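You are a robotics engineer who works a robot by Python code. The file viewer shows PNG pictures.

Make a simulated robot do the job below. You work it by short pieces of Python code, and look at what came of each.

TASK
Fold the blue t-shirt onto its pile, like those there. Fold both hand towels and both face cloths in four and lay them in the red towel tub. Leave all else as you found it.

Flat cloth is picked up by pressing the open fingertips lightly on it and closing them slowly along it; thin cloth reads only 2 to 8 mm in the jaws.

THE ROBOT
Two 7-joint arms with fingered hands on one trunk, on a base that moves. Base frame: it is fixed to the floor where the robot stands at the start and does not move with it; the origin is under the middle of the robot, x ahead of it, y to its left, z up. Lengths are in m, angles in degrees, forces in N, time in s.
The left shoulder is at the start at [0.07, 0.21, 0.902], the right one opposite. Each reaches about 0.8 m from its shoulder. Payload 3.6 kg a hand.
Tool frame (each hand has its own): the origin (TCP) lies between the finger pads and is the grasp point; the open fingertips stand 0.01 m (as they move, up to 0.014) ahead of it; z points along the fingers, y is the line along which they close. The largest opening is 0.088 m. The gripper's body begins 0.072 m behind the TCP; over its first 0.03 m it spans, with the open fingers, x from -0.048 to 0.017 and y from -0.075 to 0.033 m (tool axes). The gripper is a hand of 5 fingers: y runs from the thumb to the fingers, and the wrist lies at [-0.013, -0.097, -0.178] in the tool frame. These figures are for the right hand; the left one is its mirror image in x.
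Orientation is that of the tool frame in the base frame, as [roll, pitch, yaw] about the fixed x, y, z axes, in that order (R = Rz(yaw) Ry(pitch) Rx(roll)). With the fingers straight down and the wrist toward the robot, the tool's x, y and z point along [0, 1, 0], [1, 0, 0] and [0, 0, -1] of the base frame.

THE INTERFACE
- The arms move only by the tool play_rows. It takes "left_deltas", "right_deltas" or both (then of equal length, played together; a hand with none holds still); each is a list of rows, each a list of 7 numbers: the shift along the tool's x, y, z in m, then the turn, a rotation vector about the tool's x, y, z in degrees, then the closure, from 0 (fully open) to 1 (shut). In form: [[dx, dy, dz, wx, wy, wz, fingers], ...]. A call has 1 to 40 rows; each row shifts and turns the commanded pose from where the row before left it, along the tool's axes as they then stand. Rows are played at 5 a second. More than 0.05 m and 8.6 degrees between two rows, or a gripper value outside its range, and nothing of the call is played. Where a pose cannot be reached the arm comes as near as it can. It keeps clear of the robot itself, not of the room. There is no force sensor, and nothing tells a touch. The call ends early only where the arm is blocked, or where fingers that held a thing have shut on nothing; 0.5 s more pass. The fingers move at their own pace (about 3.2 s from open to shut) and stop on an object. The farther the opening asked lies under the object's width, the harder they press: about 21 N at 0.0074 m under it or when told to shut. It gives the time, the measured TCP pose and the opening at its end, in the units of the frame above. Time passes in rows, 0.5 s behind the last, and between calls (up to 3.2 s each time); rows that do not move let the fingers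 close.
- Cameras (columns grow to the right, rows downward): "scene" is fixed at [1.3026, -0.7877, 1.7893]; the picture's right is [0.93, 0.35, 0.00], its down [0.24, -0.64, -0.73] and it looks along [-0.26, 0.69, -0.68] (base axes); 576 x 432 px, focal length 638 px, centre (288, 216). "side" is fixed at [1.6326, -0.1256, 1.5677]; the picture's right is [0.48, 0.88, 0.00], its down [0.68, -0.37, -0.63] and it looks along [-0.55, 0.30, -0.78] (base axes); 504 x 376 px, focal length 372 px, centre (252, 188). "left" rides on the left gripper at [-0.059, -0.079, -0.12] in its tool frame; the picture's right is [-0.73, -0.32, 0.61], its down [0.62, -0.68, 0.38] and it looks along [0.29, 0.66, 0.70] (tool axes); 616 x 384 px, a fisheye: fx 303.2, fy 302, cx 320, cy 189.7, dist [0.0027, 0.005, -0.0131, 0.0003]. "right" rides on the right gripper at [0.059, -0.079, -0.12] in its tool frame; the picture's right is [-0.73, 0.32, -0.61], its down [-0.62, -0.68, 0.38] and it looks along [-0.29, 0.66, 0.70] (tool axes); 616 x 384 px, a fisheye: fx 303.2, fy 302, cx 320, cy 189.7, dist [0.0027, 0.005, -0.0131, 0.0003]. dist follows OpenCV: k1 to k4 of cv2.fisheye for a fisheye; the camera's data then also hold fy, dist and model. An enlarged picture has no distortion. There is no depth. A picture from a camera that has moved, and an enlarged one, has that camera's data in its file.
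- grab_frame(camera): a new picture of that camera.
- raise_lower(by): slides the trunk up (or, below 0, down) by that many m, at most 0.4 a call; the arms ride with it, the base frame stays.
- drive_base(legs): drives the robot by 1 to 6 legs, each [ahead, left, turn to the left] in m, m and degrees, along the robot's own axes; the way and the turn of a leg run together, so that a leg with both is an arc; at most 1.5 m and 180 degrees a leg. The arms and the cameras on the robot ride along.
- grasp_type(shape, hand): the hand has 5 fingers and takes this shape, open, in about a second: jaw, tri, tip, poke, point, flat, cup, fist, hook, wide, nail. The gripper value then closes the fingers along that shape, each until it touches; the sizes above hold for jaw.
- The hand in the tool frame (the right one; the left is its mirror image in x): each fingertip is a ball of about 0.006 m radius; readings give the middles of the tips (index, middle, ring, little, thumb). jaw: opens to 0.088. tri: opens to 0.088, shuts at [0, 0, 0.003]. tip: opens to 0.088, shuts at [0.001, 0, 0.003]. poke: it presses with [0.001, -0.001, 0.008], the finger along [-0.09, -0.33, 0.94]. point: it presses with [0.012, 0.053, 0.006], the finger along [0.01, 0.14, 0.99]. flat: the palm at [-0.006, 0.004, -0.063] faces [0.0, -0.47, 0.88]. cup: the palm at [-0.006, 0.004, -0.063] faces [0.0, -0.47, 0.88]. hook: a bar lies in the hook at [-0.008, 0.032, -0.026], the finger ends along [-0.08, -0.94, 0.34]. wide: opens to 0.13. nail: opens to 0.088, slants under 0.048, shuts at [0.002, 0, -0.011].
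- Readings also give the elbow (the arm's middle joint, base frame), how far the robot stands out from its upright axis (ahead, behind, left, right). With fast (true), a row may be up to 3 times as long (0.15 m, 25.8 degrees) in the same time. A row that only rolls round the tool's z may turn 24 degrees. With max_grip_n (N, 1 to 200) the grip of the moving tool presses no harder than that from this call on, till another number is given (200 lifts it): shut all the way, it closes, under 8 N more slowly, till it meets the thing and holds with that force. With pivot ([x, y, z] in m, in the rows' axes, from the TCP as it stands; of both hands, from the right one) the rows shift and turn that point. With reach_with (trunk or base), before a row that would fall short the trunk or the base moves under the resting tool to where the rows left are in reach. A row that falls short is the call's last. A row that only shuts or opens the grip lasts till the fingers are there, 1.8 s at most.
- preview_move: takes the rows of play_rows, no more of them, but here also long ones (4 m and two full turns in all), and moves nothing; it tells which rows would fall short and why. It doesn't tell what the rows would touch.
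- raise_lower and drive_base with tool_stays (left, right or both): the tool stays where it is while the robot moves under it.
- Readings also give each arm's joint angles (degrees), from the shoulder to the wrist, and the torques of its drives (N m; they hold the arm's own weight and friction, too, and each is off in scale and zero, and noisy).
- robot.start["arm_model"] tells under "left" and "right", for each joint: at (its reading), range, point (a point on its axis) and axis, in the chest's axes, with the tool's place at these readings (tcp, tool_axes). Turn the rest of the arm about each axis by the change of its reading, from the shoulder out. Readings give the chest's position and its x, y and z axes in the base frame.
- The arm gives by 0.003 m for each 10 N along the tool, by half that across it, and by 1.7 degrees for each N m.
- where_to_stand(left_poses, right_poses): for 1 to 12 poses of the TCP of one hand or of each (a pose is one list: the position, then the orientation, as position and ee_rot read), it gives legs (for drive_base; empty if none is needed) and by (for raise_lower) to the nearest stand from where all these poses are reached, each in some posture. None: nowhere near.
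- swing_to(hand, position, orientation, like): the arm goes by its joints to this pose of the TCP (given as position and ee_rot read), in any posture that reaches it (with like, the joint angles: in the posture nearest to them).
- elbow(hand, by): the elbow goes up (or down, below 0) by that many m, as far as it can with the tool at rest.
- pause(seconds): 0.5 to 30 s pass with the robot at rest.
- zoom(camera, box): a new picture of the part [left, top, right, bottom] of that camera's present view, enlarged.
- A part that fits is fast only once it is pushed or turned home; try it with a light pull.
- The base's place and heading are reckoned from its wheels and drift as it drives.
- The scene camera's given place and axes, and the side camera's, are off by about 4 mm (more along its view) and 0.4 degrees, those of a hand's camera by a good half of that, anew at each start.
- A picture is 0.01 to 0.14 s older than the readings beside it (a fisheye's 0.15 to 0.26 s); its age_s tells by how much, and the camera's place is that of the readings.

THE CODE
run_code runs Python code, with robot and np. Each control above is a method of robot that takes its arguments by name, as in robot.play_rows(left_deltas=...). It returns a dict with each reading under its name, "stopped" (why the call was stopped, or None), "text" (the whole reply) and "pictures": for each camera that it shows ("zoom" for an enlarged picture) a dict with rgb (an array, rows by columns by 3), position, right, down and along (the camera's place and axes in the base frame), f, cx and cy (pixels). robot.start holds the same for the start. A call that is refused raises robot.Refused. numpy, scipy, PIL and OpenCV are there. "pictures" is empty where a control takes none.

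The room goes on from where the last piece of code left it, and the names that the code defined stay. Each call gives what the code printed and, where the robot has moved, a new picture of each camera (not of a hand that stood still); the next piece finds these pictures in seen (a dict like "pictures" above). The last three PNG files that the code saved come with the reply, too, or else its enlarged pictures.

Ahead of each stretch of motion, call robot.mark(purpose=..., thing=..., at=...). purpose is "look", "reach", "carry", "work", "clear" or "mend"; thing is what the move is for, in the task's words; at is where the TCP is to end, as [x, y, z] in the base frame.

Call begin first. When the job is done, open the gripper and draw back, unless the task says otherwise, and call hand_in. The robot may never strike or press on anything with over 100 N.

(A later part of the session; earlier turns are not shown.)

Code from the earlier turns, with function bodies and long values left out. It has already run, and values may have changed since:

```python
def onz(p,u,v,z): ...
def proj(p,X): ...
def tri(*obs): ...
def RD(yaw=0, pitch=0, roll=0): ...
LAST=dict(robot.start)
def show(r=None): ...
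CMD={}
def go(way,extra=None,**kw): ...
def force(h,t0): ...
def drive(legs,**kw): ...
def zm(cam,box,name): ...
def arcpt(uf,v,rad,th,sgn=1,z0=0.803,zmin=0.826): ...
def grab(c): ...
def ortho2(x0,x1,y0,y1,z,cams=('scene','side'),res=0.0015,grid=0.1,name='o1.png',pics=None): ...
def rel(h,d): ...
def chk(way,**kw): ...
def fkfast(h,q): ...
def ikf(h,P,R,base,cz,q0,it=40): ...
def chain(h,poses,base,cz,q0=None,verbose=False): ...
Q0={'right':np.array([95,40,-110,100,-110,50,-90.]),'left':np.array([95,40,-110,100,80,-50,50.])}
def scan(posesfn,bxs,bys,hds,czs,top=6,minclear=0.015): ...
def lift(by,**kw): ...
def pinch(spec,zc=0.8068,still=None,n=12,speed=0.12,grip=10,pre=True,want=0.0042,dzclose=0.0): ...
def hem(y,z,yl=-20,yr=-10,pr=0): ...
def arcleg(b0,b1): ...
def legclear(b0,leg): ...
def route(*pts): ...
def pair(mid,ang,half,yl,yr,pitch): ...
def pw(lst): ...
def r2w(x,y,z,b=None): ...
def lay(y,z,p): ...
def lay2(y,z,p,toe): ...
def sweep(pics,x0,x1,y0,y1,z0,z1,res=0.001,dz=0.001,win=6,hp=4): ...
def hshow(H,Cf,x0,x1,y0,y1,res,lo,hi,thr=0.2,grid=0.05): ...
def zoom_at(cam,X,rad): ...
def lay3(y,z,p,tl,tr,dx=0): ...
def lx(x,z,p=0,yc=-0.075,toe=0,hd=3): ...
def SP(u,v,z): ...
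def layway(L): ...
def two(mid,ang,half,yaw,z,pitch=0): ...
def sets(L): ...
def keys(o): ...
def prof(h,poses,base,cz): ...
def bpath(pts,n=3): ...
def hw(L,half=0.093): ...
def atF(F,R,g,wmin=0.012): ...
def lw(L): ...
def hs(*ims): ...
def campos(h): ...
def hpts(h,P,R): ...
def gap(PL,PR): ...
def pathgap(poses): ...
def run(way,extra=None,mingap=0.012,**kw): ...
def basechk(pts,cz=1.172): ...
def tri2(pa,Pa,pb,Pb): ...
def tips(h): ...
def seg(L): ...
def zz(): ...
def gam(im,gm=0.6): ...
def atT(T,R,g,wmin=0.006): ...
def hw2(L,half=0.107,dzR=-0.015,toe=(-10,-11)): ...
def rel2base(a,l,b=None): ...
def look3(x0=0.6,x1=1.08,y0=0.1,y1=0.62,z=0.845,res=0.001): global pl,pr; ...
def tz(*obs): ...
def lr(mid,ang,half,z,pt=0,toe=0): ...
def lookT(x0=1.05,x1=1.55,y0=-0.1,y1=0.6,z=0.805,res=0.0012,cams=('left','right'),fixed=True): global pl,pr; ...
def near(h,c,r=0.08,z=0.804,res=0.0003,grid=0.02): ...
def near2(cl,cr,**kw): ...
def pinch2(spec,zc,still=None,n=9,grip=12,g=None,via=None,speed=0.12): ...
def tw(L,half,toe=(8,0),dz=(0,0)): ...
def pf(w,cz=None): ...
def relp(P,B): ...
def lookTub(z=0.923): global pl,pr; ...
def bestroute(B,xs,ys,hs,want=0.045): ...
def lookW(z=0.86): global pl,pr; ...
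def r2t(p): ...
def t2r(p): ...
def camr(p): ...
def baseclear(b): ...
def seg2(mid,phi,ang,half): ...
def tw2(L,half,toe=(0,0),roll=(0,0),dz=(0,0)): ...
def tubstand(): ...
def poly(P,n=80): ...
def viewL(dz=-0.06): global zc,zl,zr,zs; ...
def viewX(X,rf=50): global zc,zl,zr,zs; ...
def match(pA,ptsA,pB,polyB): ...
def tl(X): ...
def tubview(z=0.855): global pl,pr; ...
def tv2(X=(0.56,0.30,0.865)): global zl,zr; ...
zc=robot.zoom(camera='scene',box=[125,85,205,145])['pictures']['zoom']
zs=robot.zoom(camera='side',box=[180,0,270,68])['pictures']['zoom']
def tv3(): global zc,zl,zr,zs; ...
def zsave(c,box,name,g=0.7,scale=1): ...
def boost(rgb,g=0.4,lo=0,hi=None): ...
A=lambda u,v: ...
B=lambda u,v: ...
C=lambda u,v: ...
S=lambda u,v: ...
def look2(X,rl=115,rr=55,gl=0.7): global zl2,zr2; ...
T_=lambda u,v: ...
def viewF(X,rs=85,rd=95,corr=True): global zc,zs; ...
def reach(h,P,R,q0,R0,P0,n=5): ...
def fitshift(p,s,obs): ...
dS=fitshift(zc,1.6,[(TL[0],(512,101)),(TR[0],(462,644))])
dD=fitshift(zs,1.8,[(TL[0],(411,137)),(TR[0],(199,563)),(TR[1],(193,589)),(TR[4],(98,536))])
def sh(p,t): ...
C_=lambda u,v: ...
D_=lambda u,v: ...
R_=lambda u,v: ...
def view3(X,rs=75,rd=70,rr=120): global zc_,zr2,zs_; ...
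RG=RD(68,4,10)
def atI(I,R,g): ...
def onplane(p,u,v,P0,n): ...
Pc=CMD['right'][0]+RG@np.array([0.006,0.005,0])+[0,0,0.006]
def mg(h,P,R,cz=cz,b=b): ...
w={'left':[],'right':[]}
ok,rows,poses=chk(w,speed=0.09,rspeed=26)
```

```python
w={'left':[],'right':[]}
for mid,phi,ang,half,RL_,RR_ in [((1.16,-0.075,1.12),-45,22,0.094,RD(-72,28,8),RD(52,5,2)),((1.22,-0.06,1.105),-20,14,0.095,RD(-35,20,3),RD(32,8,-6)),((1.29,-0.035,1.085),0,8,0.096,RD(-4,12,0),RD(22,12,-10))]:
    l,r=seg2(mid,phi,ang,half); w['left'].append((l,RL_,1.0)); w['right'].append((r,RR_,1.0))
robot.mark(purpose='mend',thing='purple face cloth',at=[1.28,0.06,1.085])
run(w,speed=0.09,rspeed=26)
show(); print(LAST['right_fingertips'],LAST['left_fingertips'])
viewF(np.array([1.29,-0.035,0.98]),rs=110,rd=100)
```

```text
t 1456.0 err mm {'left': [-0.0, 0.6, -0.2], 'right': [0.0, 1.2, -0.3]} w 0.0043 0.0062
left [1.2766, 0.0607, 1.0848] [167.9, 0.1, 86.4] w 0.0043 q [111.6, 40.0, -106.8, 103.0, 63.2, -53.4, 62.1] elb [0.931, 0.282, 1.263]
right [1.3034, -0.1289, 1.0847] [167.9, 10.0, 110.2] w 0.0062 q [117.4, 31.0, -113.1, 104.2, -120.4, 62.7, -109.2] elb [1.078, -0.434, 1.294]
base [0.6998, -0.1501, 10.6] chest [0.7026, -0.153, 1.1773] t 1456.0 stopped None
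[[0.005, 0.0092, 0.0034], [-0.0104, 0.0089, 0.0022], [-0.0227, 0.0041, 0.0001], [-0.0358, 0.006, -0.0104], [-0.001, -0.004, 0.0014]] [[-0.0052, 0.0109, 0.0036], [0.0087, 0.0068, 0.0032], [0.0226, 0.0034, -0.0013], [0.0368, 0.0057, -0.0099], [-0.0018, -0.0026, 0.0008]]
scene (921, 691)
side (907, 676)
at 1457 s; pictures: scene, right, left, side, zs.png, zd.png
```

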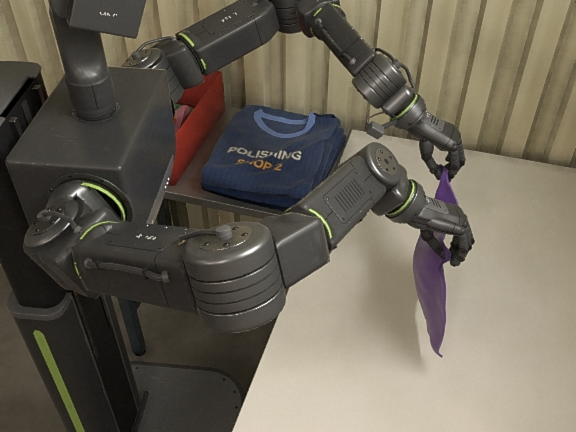

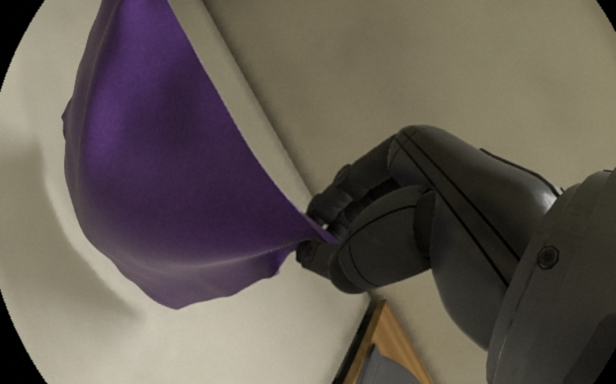

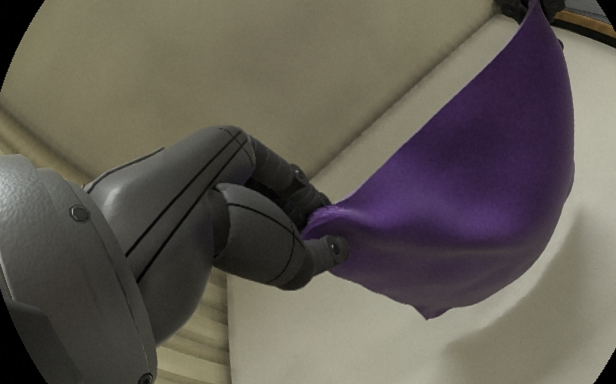

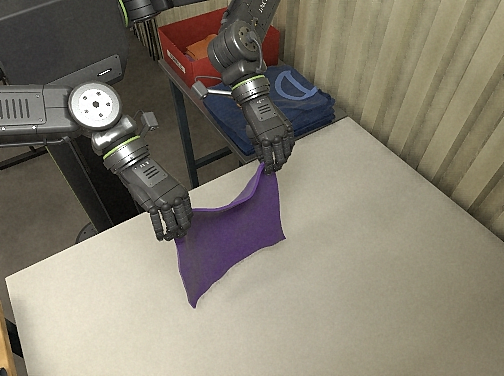

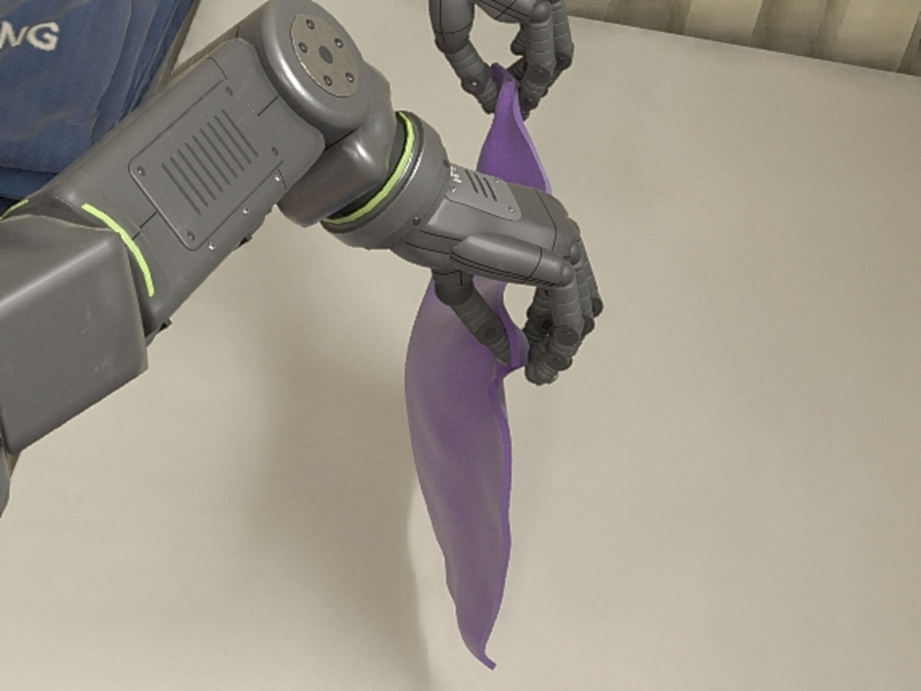

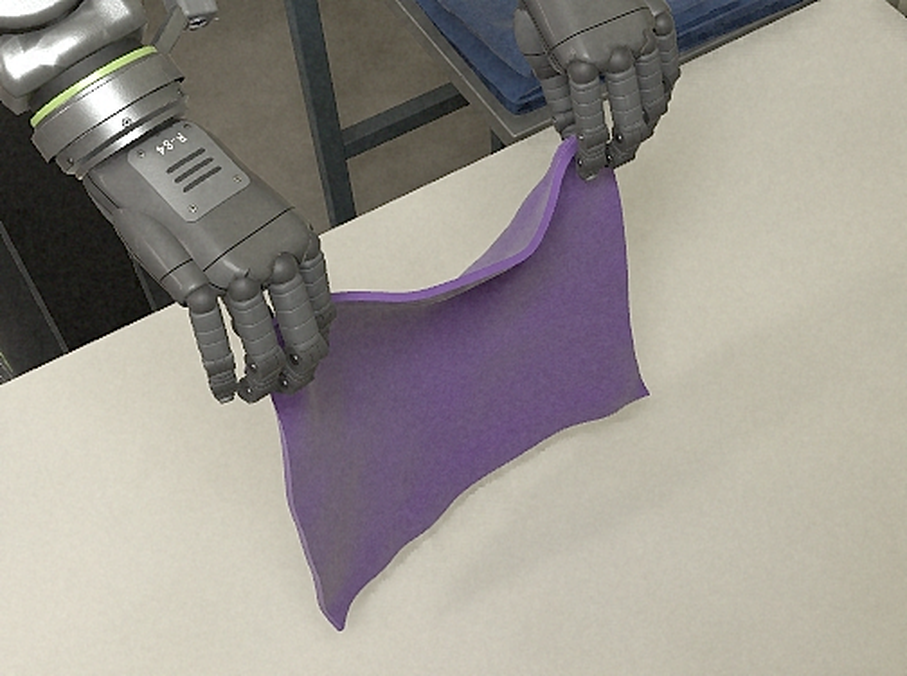

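```python
zc_,zs_=sh(zc,dS),sh(zs,dD); pl=grab('left'); pr=grab('right')
for n,obs in {'BR':[C_(493,668),D_(341,630)],'BL':[D_(648,394),(pl,427,319)]}.items():
    X,e=tri(*obs); print(n,np.round(X,3),e)
print(tips('left'),tips('right'))
zl2=zsave('left',[270,170,400,300],'/tmp/zl.png',0.5,1.2); zr2=zsave('right',[250,175,380,305],'/tmp/zr.png',0.45,1.2)
```

```text
BR [ 1.332 -0.146  0.842] [0.003, 0.003]
BL [1.313 0.095 0.859] [0.0011, 0.0011]
[[1.2877 0.0548 1.0836]
 [1.2845 0.0689 1.0831]
 [1.2811 0.0831 1.0867]
 [1.2824 0.0972 1.0956]
 [1.2741 0.0591 1.0835]] [[ 1.3109 -0.1212  1.0825]
 [ 1.3156 -0.1354  1.0862]
 [ 1.3149 -0.1484  1.0894]
 [ 1.3183 -0.1589  1.1022]
 [ 1.3005 -0.1314  1.0827]]
left (739, 739)
right (739, 739)
at 1457 s; pictures: zl.png, zr.png
```

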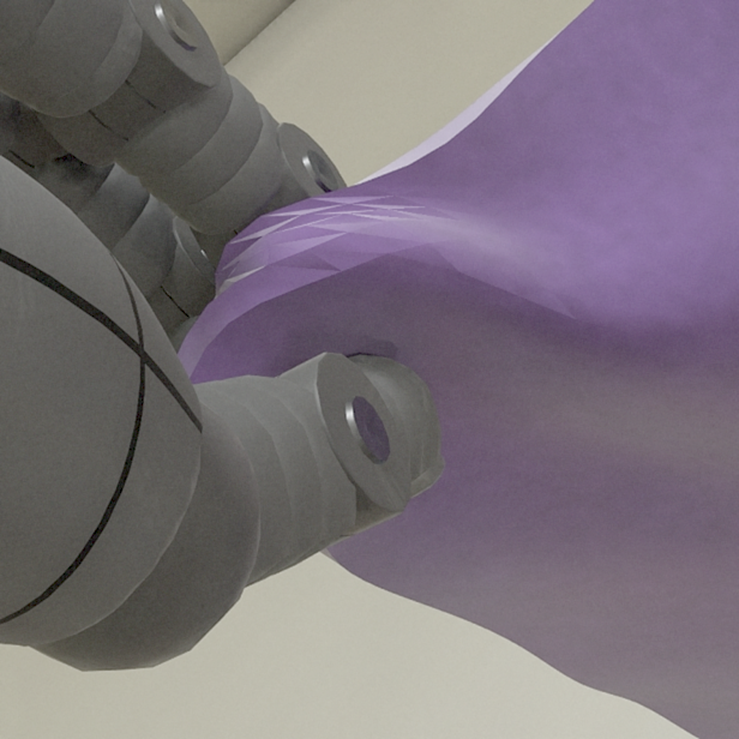

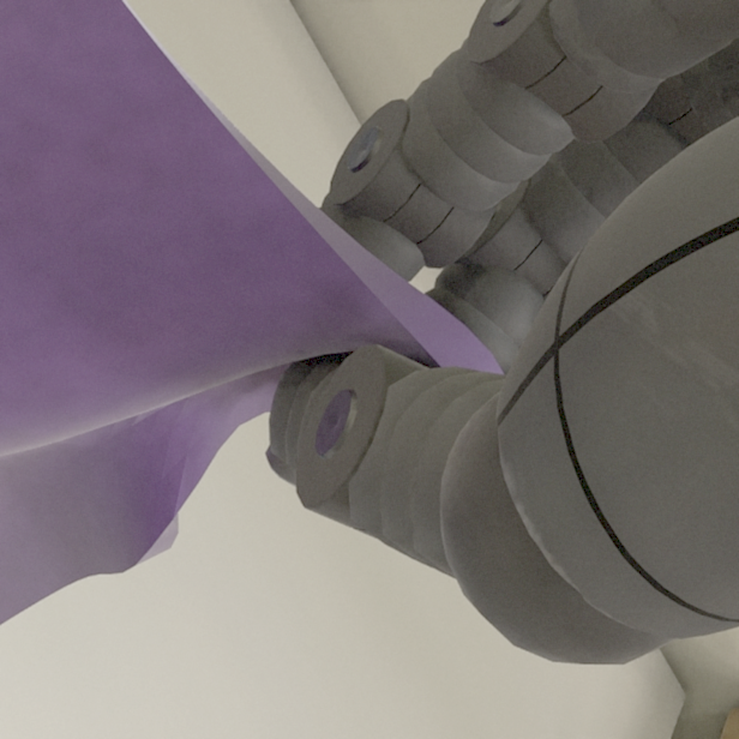

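```python
def W2(L,half,ang=6):
    w={'left':[],'right':[]}
    for x,y,z,pt in L:
        l,r=seg2((x,y,z),0,ang,half)
        w['left'].append((l+[0,0,-0.006],RD(ang-10,pt,0),1.0)); w['right'].append((r+[0,0,0.004],RD(ang+12,pt,-4),1.0))
    return w
w=W2([(1.285,-0.03,1.04,12),(1.215,-0.037,0.975,14),(1.145,-0.044,0.92,16),(1.095,-0.05,0.885,16)],0.101)
pf(w); ok,rows,poses=chk(w,speed=0.10); print(ok,min(pathgap(poses)))
robot.mark(purpose='work',thing='purple face cloth',at=[1.085,0.05,0.88])
run(w,speed=0.10)
show()
viewF(np.array([1.2,-0.04,0.83]),rs=80,rd=75)
```

```text
{'left': [31, 23, 10, 5], 'right': [23, 16, 5, -6]}
right hand would fall short: row 17 (row 17: joint 3, 6 at its end (1 is at the shoulder); short by 0.006 m and 0.0 degrees; another posture of the arm reaches the last pose; with reach_with the robot looks for a place from which the rows are in reach)
left fingertips at the last pose, as now bent (base frame): [[1.095, 0.045, 0.878], [1.092, 0.059, 0.878], [1.089, 0.073, 0.88], [1.089, 0.086, 0.89], [1.082, 0.049, 0.877]]
right fingertips at the last pose, as now bent (base frame): [[1.113, -0.143, 0.888], [1.118, -0.157, 0.89], [1.116, -0.171, 0.891], [1.119, -0.183, 0.902], [1.103, -0.153, 0.887]]
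False 0.058
right hand would fall short: row 17 (row 17: joint 3, 6 at its end (1 is at the shoulder); short by 0.006 m and 0.0 degrees; another posture of the arm reaches the last pose; with reach_with the robot looks for a place from which the rows are in reach)
left fingertips at the last pose, as now bent (base frame): [[1.095, 0.045, 0.878], [1.092, 0.059, 0.878], [1.089, 0.073, 0.88], [1.089, 0.086, 0.89], [1.082, 0.049, 0.877]]
right fingertips at the last pose, as now bent (base frame): [[1.113, -0.143, 0.888], [1.118, -0.157, 0.89], [1.116, -0.171, 0.891], [1.119, -0.183, 0.902], [1.103, -0.153, 0.887]]
Traceback (most recent call last):
  File "code481", line 10, in <module>
    run(w,speed=0.10)
    ~~~^^^^^^^^^^^^^^
  File "code200", line 13, in run
    if not ok: raise RuntimeError('not in reach')
               ^^^^^^^^^^^^^^^^^^^^^^^^^^^^^^^^^^
RuntimeError: not in reach
at 1457 s; pictures: scene, side
```

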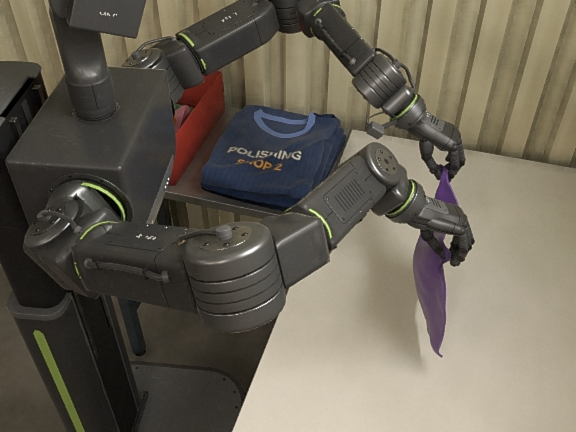

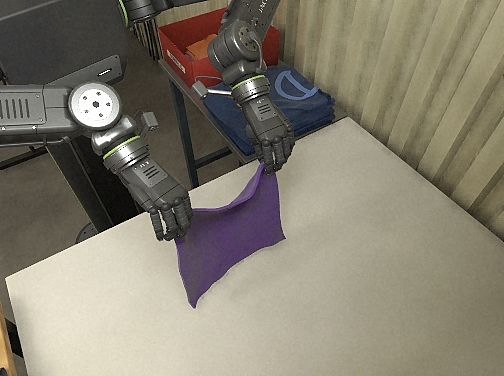

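```python
def W2(L,half,ang=6):
    w={'left':[],'right':[]}
    for x,y,z,pt,toe in L:
        l,r=seg2((x,y,z),0,ang,half)
        w['left'].append((l+[0,0,-0.006],RD(ang-toe,pt,0),1.0)); w['right'].append((r+[0,0,0.004],RD(ang+toe+4,pt,0),1.0))
    return w
w=W2([(1.305,-0.03,1.045,12,10),(1.245,-0.036,0.98,10,12),(1.175,-0.043,0.922,6,15),(1.125,-0.049,0.885,3,18)],0.101)
pf(w); ok,rows,poses=chk(w,speed=0.10); print(ok,min(pathgap(poses)))
if ok:
    robot.mark(purpose='work',thing='purple face cloth',at=[1.115,0.05,0.88])
    run(w,speed=0.10)
    show()
    viewF(np.array([1.22,-0.04,0.83]),rs=80,rd=75)
```

```text
{'left': [32, 30, 21, 15], 'right': [28, 24, 18, 12]}
True 0.059
t 1460.5 err mm {'left': [-0.2, 0.1, -0.4], 'right': [0.0, 0.2, -0.1]} w 0.0043 0.0062
left [1.1142, 0.0515, 0.8786] [177.0, 0.2, 78.2] w 0.0043 q [90.9, 52.3, -118.2, 129.4, 29.3, -53.3, 79.7] elb [0.891, 0.327, 1.166]
right [1.1356, -0.1492, 0.8889] [177.1, 0.2, 118.1] w 0.0062 q [95.5, 39.1, -121.4, 131.7, -150.3, 64.4, -83.7] elb [1.088, -0.472, 1.186]
base [0.6998, -0.1501, 10.6] chest [0.7018, -0.153, 1.1766] t 1460.5 stopped None
scene (921, 691)
side (907, 676)
at 1460 s; pictures: scene, right, left, side, zs.png, zd.png
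```

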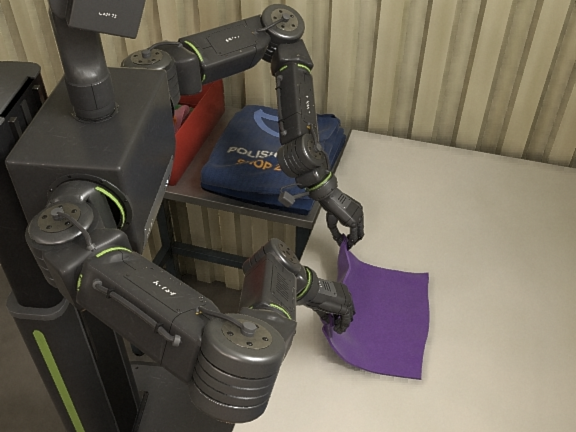

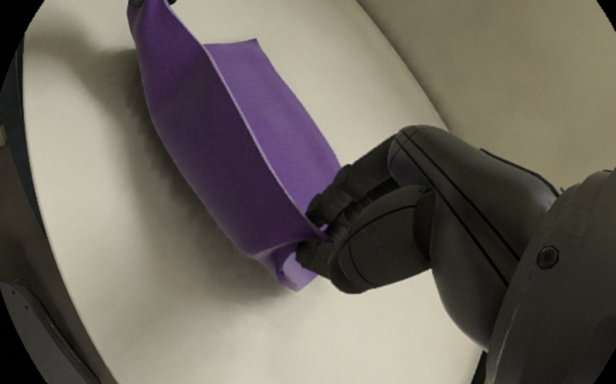

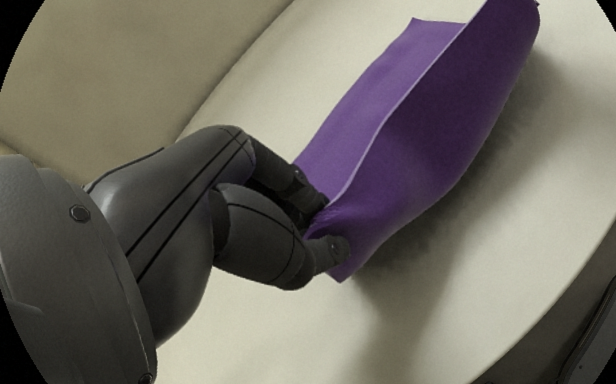

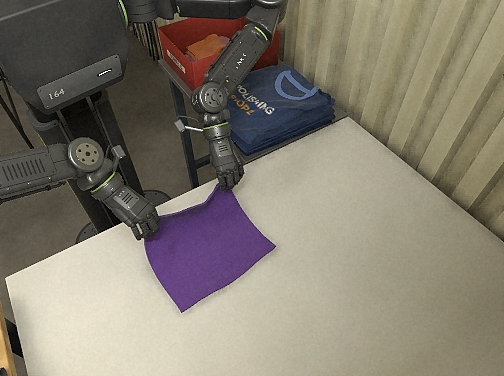

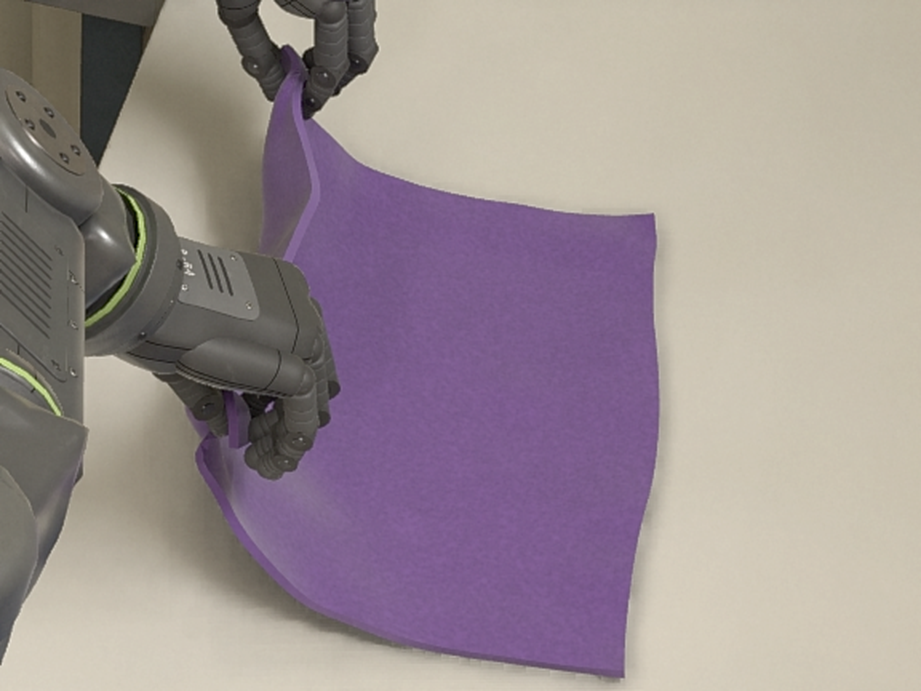

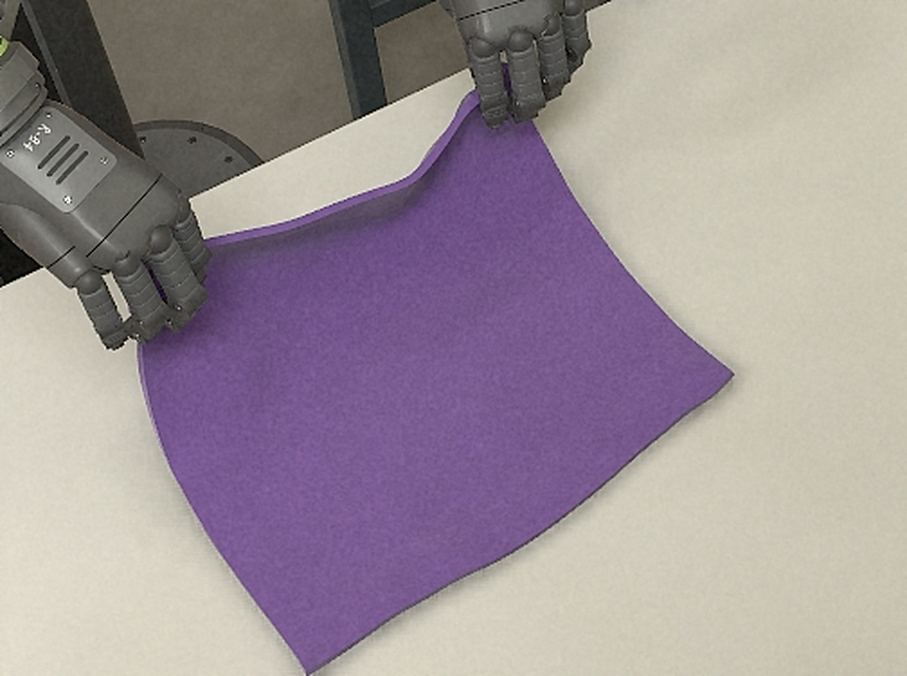

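```python
zc_,zs_=sh(zc,dS),sh(zs,dD); pl=grab('left'); pr=grab('right')
for z in (0.805,):
    print('FL',np.round(onz(zc_,654/1.6,214/1.6,z),3),np.round(onz(zs_,734/1.8,374/1.8,z),3),np.round(onz(pr,256,39,z),3))
    print('FR',np.round(onz(zc_,624/1.6,674/1.6,z),3),np.round(onz(zs_,307/1.8,672/1.8,z),3),np.round(onz(pl,412,18,z),3))
print(tri(C_(654,214),D_(734,374),(pr,256,39)),tri(C_(624,674),D_(307,672),(pl,412,18)))
print('far edge',[np.round(onz(zs_,u/1.8,v/1.8,0.805),3) for u,v in [(400,612),(510,552),(600,487),(680,415)]])
print('left side',[np.round(onz(zs_,u/1.8,v/1.8,0.805),3) for u,v in [(675,322),(630,272),(590,218)]])
print('right side',[np.round(onz(zs_,u/1.8,v/1.8,0.805),3) for u,v in [(260,605),(215,540),(175,470)]])
for nm,p,s in (('scene',zc_,1.6),('side',zs_,1.8)):
    print(nm,'L',[np.round(np.array(proj(p,t))*s) for t in tips('left')],'R',[np.round(np.array(proj(p,t))*s) for t in tips('right')])
```

```text
FL [1.288 0.088 0.805] [1.293 0.088 0.805] [1.298 0.094 0.805]
FR [ 1.307 -0.173  0.805] [ 1.312 -0.171  0.805] [ 1.315 -0.174  0.805]
(array([1.2907, 0.0874, 0.8076]), [0.0035, 0.0027, 0.0024]) (array([ 1.31  , -0.172 ,  0.8057]), [0.0034, 0.0021, 0.0021])
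far edge [array([ 1.31 , -0.121,  0.805]), array([ 1.313, -0.062,  0.805]), array([ 1.308, -0.006,  0.805]), array([1.297, 0.05 , 0.805])]
left side [array([1.249, 0.08 , 0.805]), array([1.209, 0.078, 0.805]), array([1.166, 0.079, 0.805])]
right side [array([ 1.27 , -0.176,  0.805]), array([ 1.228, -0.179,  0.805]), array([ 1.182, -0.18 ,  0.805])]
scene L [array([313., 107.]), array([315.,  83.]), array([322.,  58.]), array([339.,  27.]), array([289.,  90.])] R [array([262., 404.]), array([272., 431.]), array([268., 454.]), array([282., 463.]), array([235., 416.])]
side L [array([491., 118.]), array([513., 103.]), array([534.,  88.]), array([560.,  72.]), array([489.,  95.])] R [array([183., 289.]), array([162., 311.]), array([137., 324.]), array([116., 334.]), array([153., 284.])]
at 1460 s; pictures: none, as the robot has not moved
```

```python
Lt=np.array([1.271,0.058,0.821]); Rt=np.array([1.299,-0.152,0.821])
L0,R0_=CMD['left'][0],CMD['right'][0]
w={'left':[],'right':[]}
for s,z,pt,toe in [(0.30,0.900,2,14),(0.62,0.885,-2,11),(0.88,0.848,-6,8),(1.0,0.821,-8,8)]:
    l=L0+(Lt-L0)*s; r=R0_+(Rt-R0_)*s; l[2]=z-(0.004 if s<0.9 else 0); r[2]=z+(0.004 if s<0.9 else 0)
    w['left'].append((l,RD(5-toe,pt),1.0)); w['right'].append((r,RD(9+toe,pt),1.0))
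pf(w)
robot.mark(purpose='work',thing='purple face cloth',at=[float(x) for x in Lt])
run(w,speed=0.08)
show()
viewF(np.array([1.24,-0.04,0.82]),rs=75,rd=70)
```

```text
{'left': [24, 29, 32, 33], 'right': [20, 25, 29, 32]}
t 1464.1 err mm {'left': [0.4, 0.1, -0.4], 'right': [0.3, 0.3, 0.1]} w 0.0043 0.0062
left [1.2714, 0.0581, 0.8206] [-172.1, 0.0, 87.2] w 0.0043 q [87.5, 25.9, -117.6, 79.7, 64.7, -41.7, 58.3] elb [0.99, 0.227, 1.15]
right [1.2993, -0.1517, 0.8211] [-172.2, 0.0, 107.2] w 0.0062 q [90.2, 26.0, -121.7, 84.0, -119.3, 43.8, -108.4] elb [1.109, -0.405, 1.162]
base [0.6998, -0.1501, 10.6] chest [0.7026, -0.1531, 1.1765] t 1464.1 stopped None
scene (921, 691)
side (907, 676)
at 1464 s; pictures: scene, right, left, side, zs.png, zd.png
```

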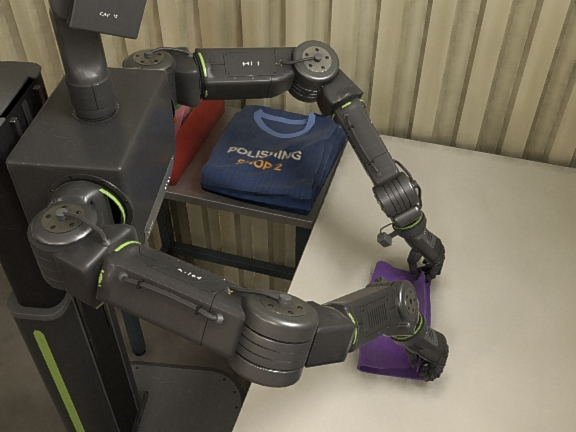

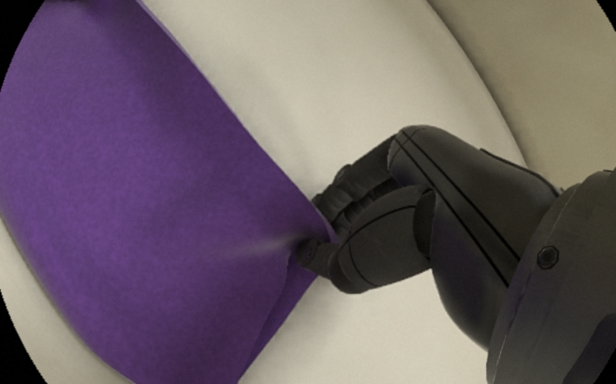

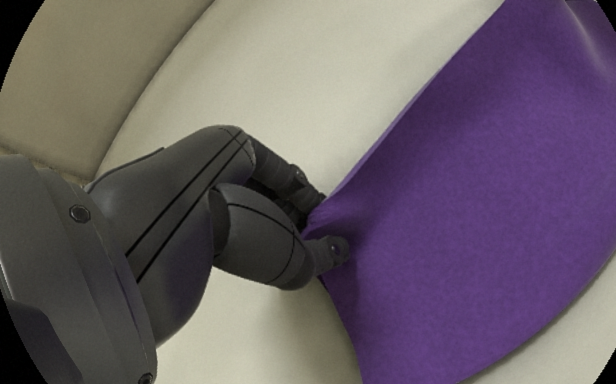

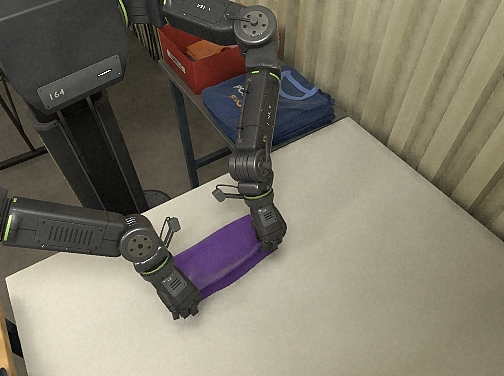

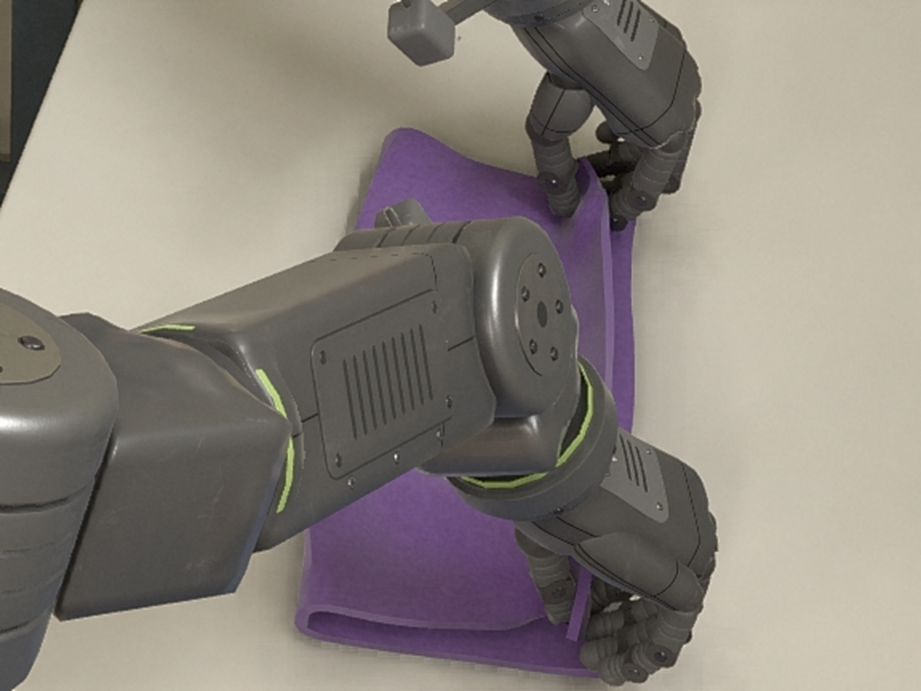

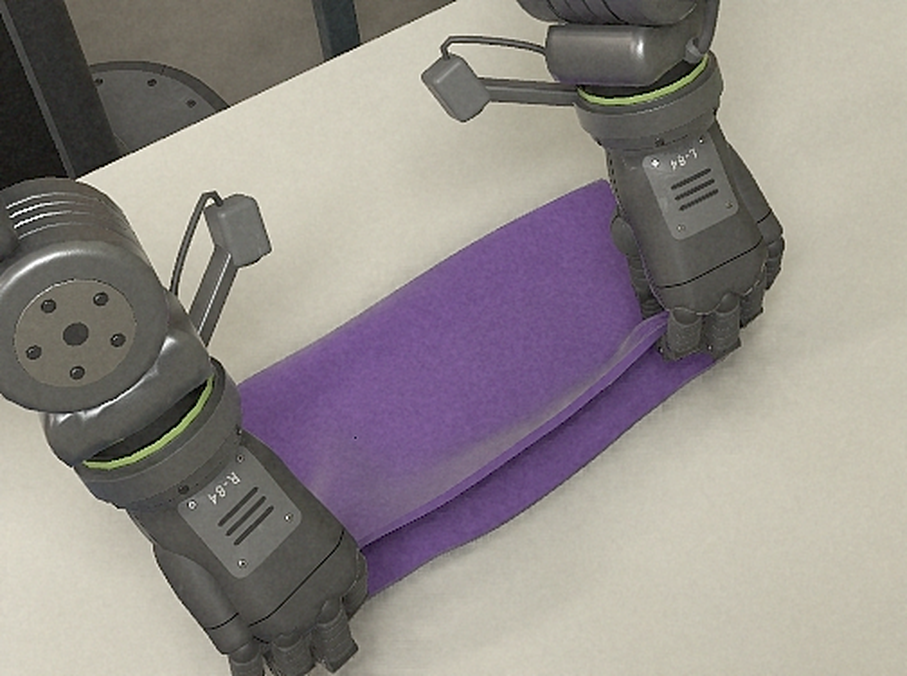

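```python
robot.mark(purpose='work',thing='purple face cloth',at=[1.300,-0.160,0.819])
run({'right':[(np.array([1.3,-0.160,0.819]),None,1.0)]},n=3)
robot.mark(purpose='clear',thing='purple face cloth',at=[1.29,0.06,0.90])
w={}
for h in ('left','right'):
    P,R=CMD[h]; yv=R[:,1].copy(); yv[2]=0; yv/=np.linalg.norm(yv)
    w[h]=[(P+yv*0.017+[0,0,0.003],None,0.55),(P+yv*0.024+[0,0,0.03],None,0.45),(P+yv*0.02+[0,0,0.09],None,0.4)]
run(w,speed=0.10)
show()
viewF(np.array([1.24,-0.04,0.82]),rs=75,rd=70)
```

```text
t 1465.0 err mm {'right': [-0.2, 1.0, -0.3]} w 0.0043 0.0062
t 1468.3 err mm {'left': [-0.3, 0.3, -0.4], 'right': [-0.0, 0.6, -0.6]} w 0.0534 0.0542
left [1.2907, 0.0573, 0.9106] [-172.2, 0.0, 87.2] w 0.0534 q [95.9, 26.9, -113.5, 81.0, 75.2, -49.0, 50.3] elb [0.988, 0.231, 1.1961]
right [1.3191, -0.1536, 0.9084] [-172.3, -0.1, 107.2] w 0.0542 q [98.9, 28.5, -118.0, 85.6, -107.6, 49.5, -118.3] elb [1.1051, -0.418, 1.208]
base [0.6998, -0.1501, 10.6] chest [0.7029, -0.1532, 1.1775] t 1468.3 stopped None
scene (921, 691)
side (907, 676)
at 1468 s; pictures: scene, right, left, side, zs.png, zd.png
```

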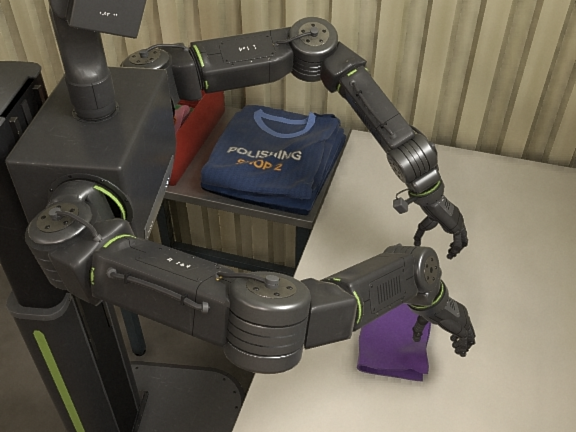

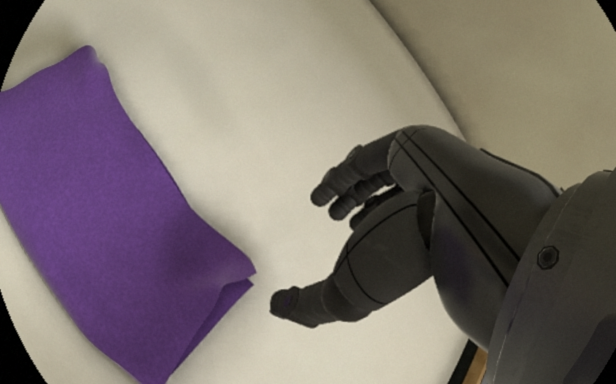

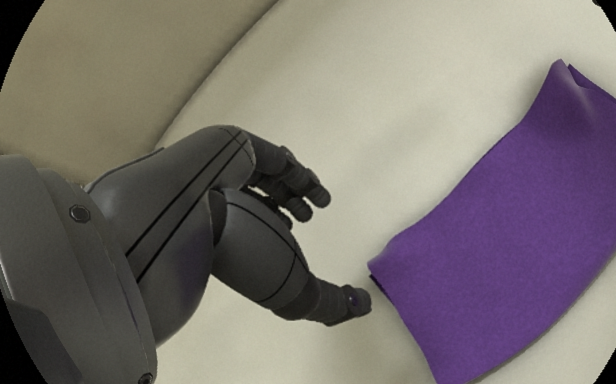

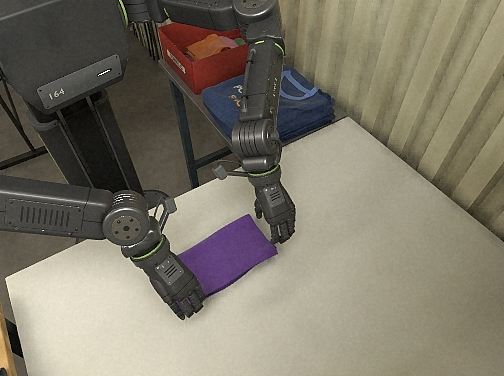

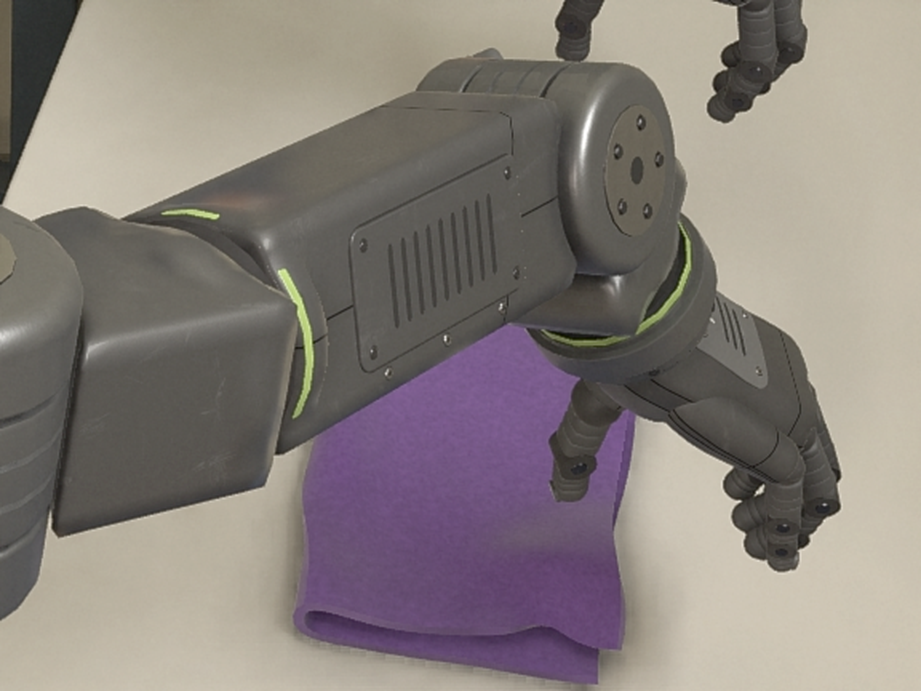

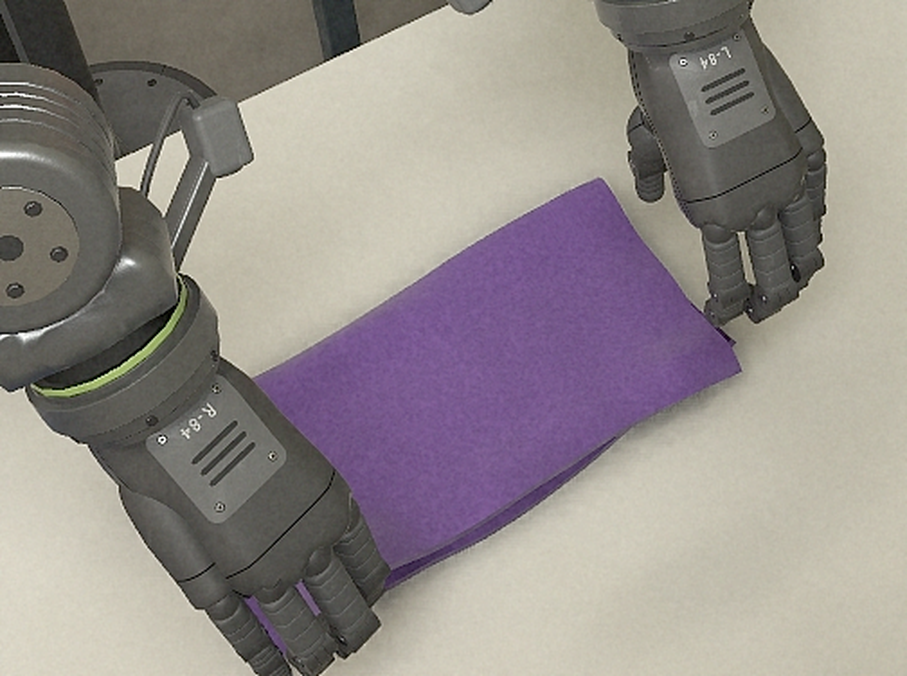

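```python
zs_=sh(zs,dD); pl=grab('left')
print('tube end',np.round(onz(zs_,601/1.8,180/1.8,0.815),3),np.round(onz(pl,437,383,0.81),3),'upper corner',np.round(onz(zs_,742/1.8,371/1.8,0.815),3),np.round(onz(pl,368,264,0.815),3),'lower',np.round(onz(zs_,735/1.8,343/1.8,0.804),3),np.round(onz(pl,371,276,0.804),3))
print('edge',[np.round(onz(pl,u,v,0.808),3) for u,v in [(392,302),(405,325),(420,350)]])
RT=RD(-86,4)
Ph=atT((1.232,0.100,0.85),RT,0.3); print(Ph)
pr_=np.r_[rel2base(0.46,-0.18),1.08]
w={'left':[(Ph,RT,0.3)],'right':[(pr_,RD(22,14),0.45)]}
pf(w)
robot.mark(purpose='reach',thing='purple face cloth',at=[1.232,0.064,0.811])
run(w,speed=0.15)
show(); print(tips('left'))
zl2=zsave('left',[250,100,534,384],'/tmp/zl.png',0.6,1.6)
viewF(np.array([1.235,0.02,0.81]),rs=60,rd=55)
```

```text
tube end [1.186 0.08  0.815] [1.192 0.083 0.81 ] upper corner [1.317 0.076 0.815] [1.304 0.078 0.815] lower [1.297 0.086 0.804] [1.298 0.085 0.804]
edge [array([1.268, 0.08 , 0.808]), array([1.246, 0.081, 0.808]), array([1.222, 0.082, 0.808])]
[1.2345 0.0636 0.8556]
{'left': [20], 'right': [5]}
t 1471.5 err mm {'left': [0.1, -0.9, -0.4], 'right': [-0.2, -0.4, -0.1]} w 0.064 0.0507
left [1.2346, 0.0627, 0.8552] [175.8, -0.2, 4.2] w 0.064 q [72.2, 32.1, -86.8, 63.5, 120.4, -63.7, -78.6] elb [0.961, 0.25, 1.095]
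right [1.1849, -0.2428, 1.0799] [166.1, 0.2, 112.4] w 0.0507 q [124.4, 65.8, -114.9, 139.5, -124.5, 62.2, -106.8] elb [0.984, -0.5881, 1.252]
base [0.6998, -0.1501, 10.6] chest [0.7021, -0.1538, 1.177] t 1471.5 stopped None
[[1.2332 0.0265 0.8539]
 [1.2481 0.0259 0.8557]
 [1.2607 0.0277 0.8567]
 [1.2725 0.0284 0.8691]
 [1.2319 0.0996 0.8494]]
left (985, 985)
scene (921, 691)
side (907, 676)
at 1471 s; pictures: scene, right, left, side, zl.png, zs.png, zd.png
```

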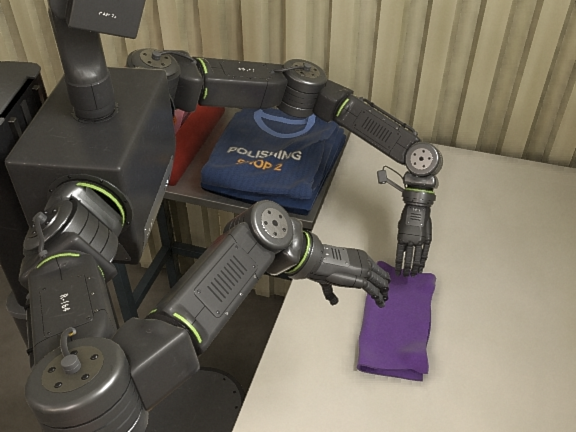

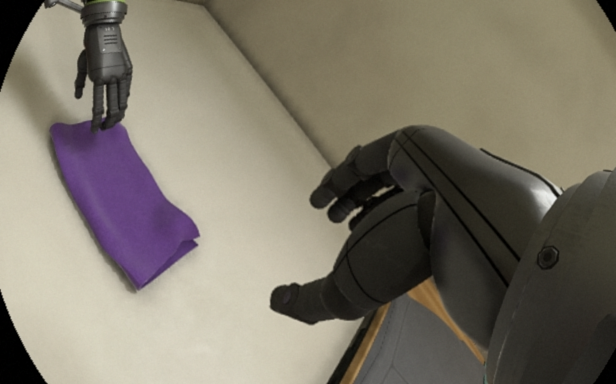

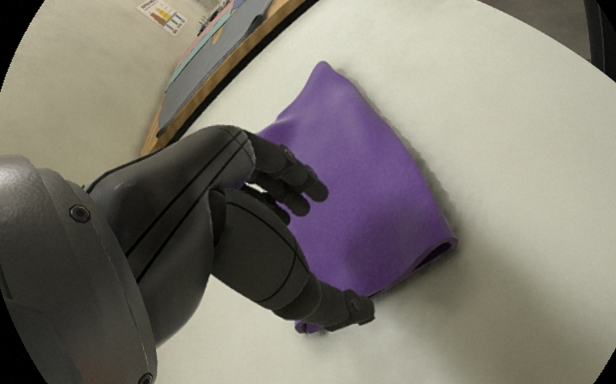

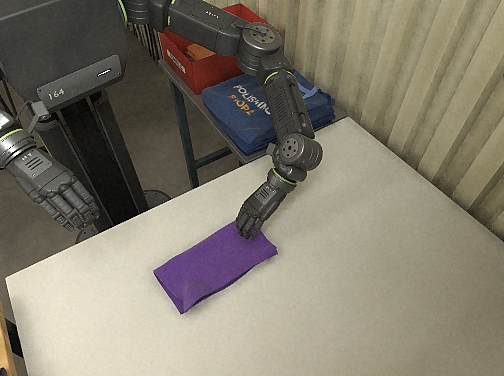

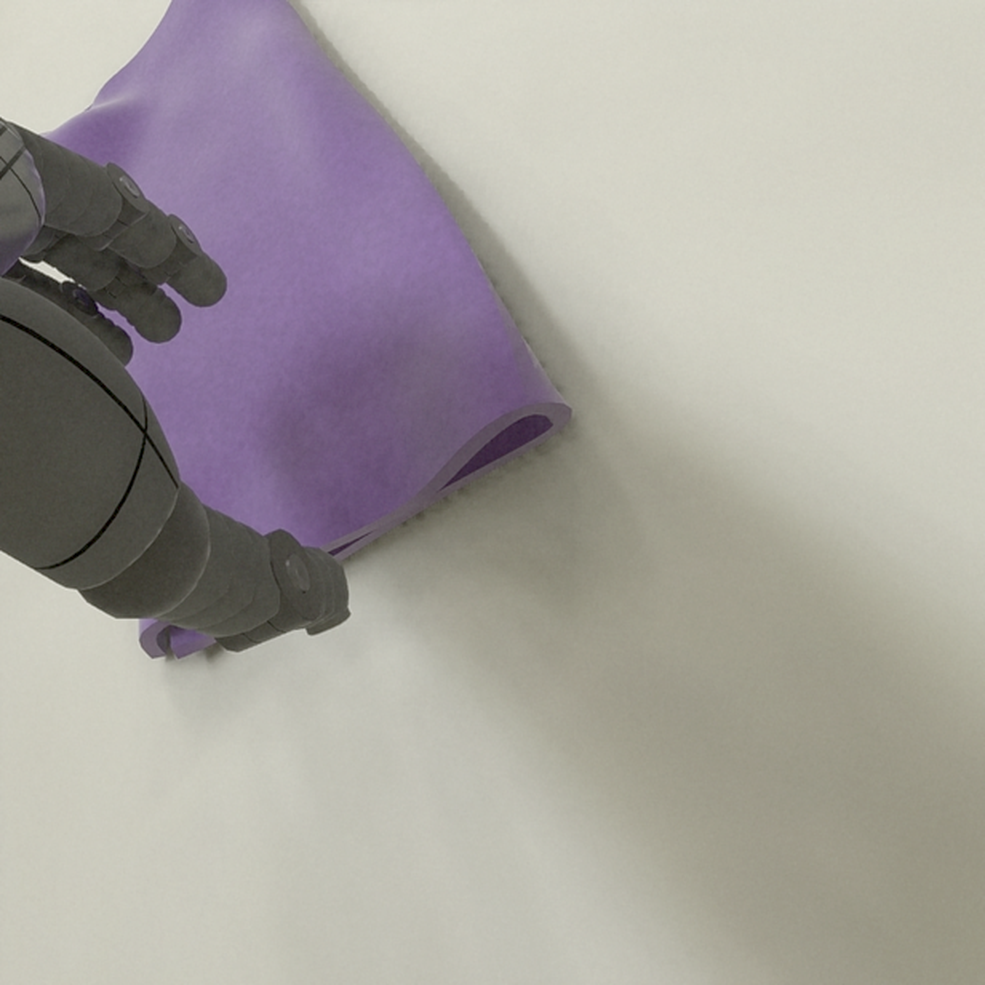

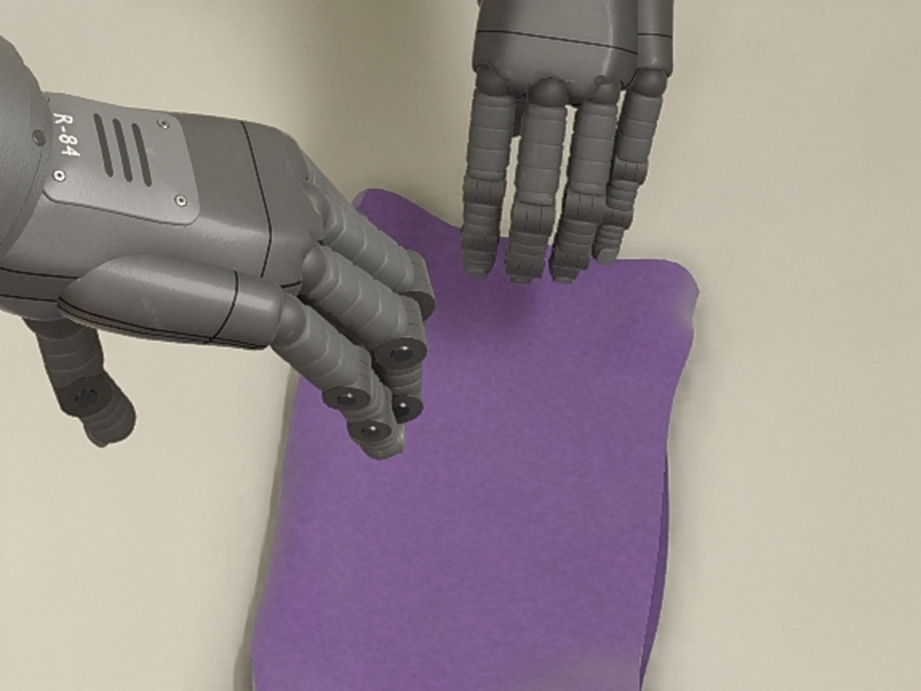

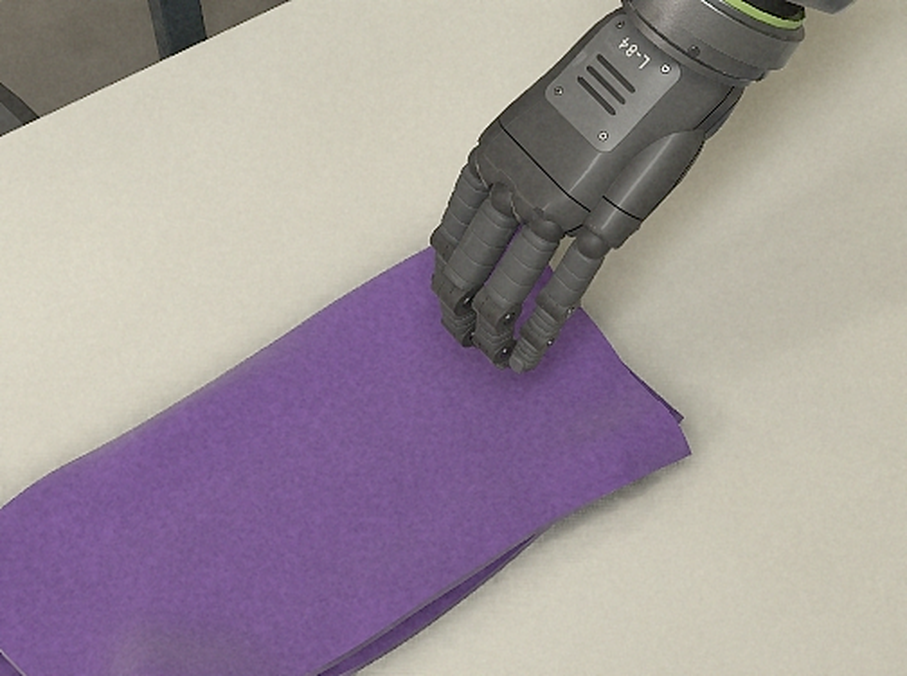

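```python
zs_=sh(zs,dD); zc_=sh(zc,dS)
print('lower edge',[np.round(onz(zl2,u/1.6,v/1.6,0.800),3) for u,v in [(345,560),(440,498),(555,430),(178,658)]])
print('tube apex',np.round(onz(zl2,571/1.6,410/1.6,0.809),3),'upper corner',np.round(onz(zl2,153/1.6,658/1.6,0.803),3))
print('tube line',[np.round(onz(zl2,u/1.6,v/1.6,0.81),3) for u,v in [(520,335),(440,195),(340,65)]])
print('open edge',[np.round(onz(zc_,u/1.6,v/1.6,0.808),3) for u,v in [(699,290),(678,385),(668,440),(660,530),(645,640)]])
```

```text
lower edge [array([1.247, 0.078, 0.8  ]), array([1.218, 0.076, 0.8  ]), array([1.188, 0.075, 0.8  ]), array([1.305, 0.08 , 0.8  ])]
tube apex [1.182 0.077 0.809] upper corner [1.311 0.078 0.803]
tube line [array([1.182, 0.057, 0.81 ]), array([1.178, 0.008, 0.81 ]), array([ 1.181, -0.065,  0.81 ])]
open edge [array([1.306, 0.074, 0.808]), array([1.303, 0.027, 0.808]), array([1.303, 0.001, 0.808]), array([ 1.305, -0.038,  0.808]), array([ 1.306, -0.085,  0.808])]
at 1471 s; pictures: none, as the robot has not moved
```

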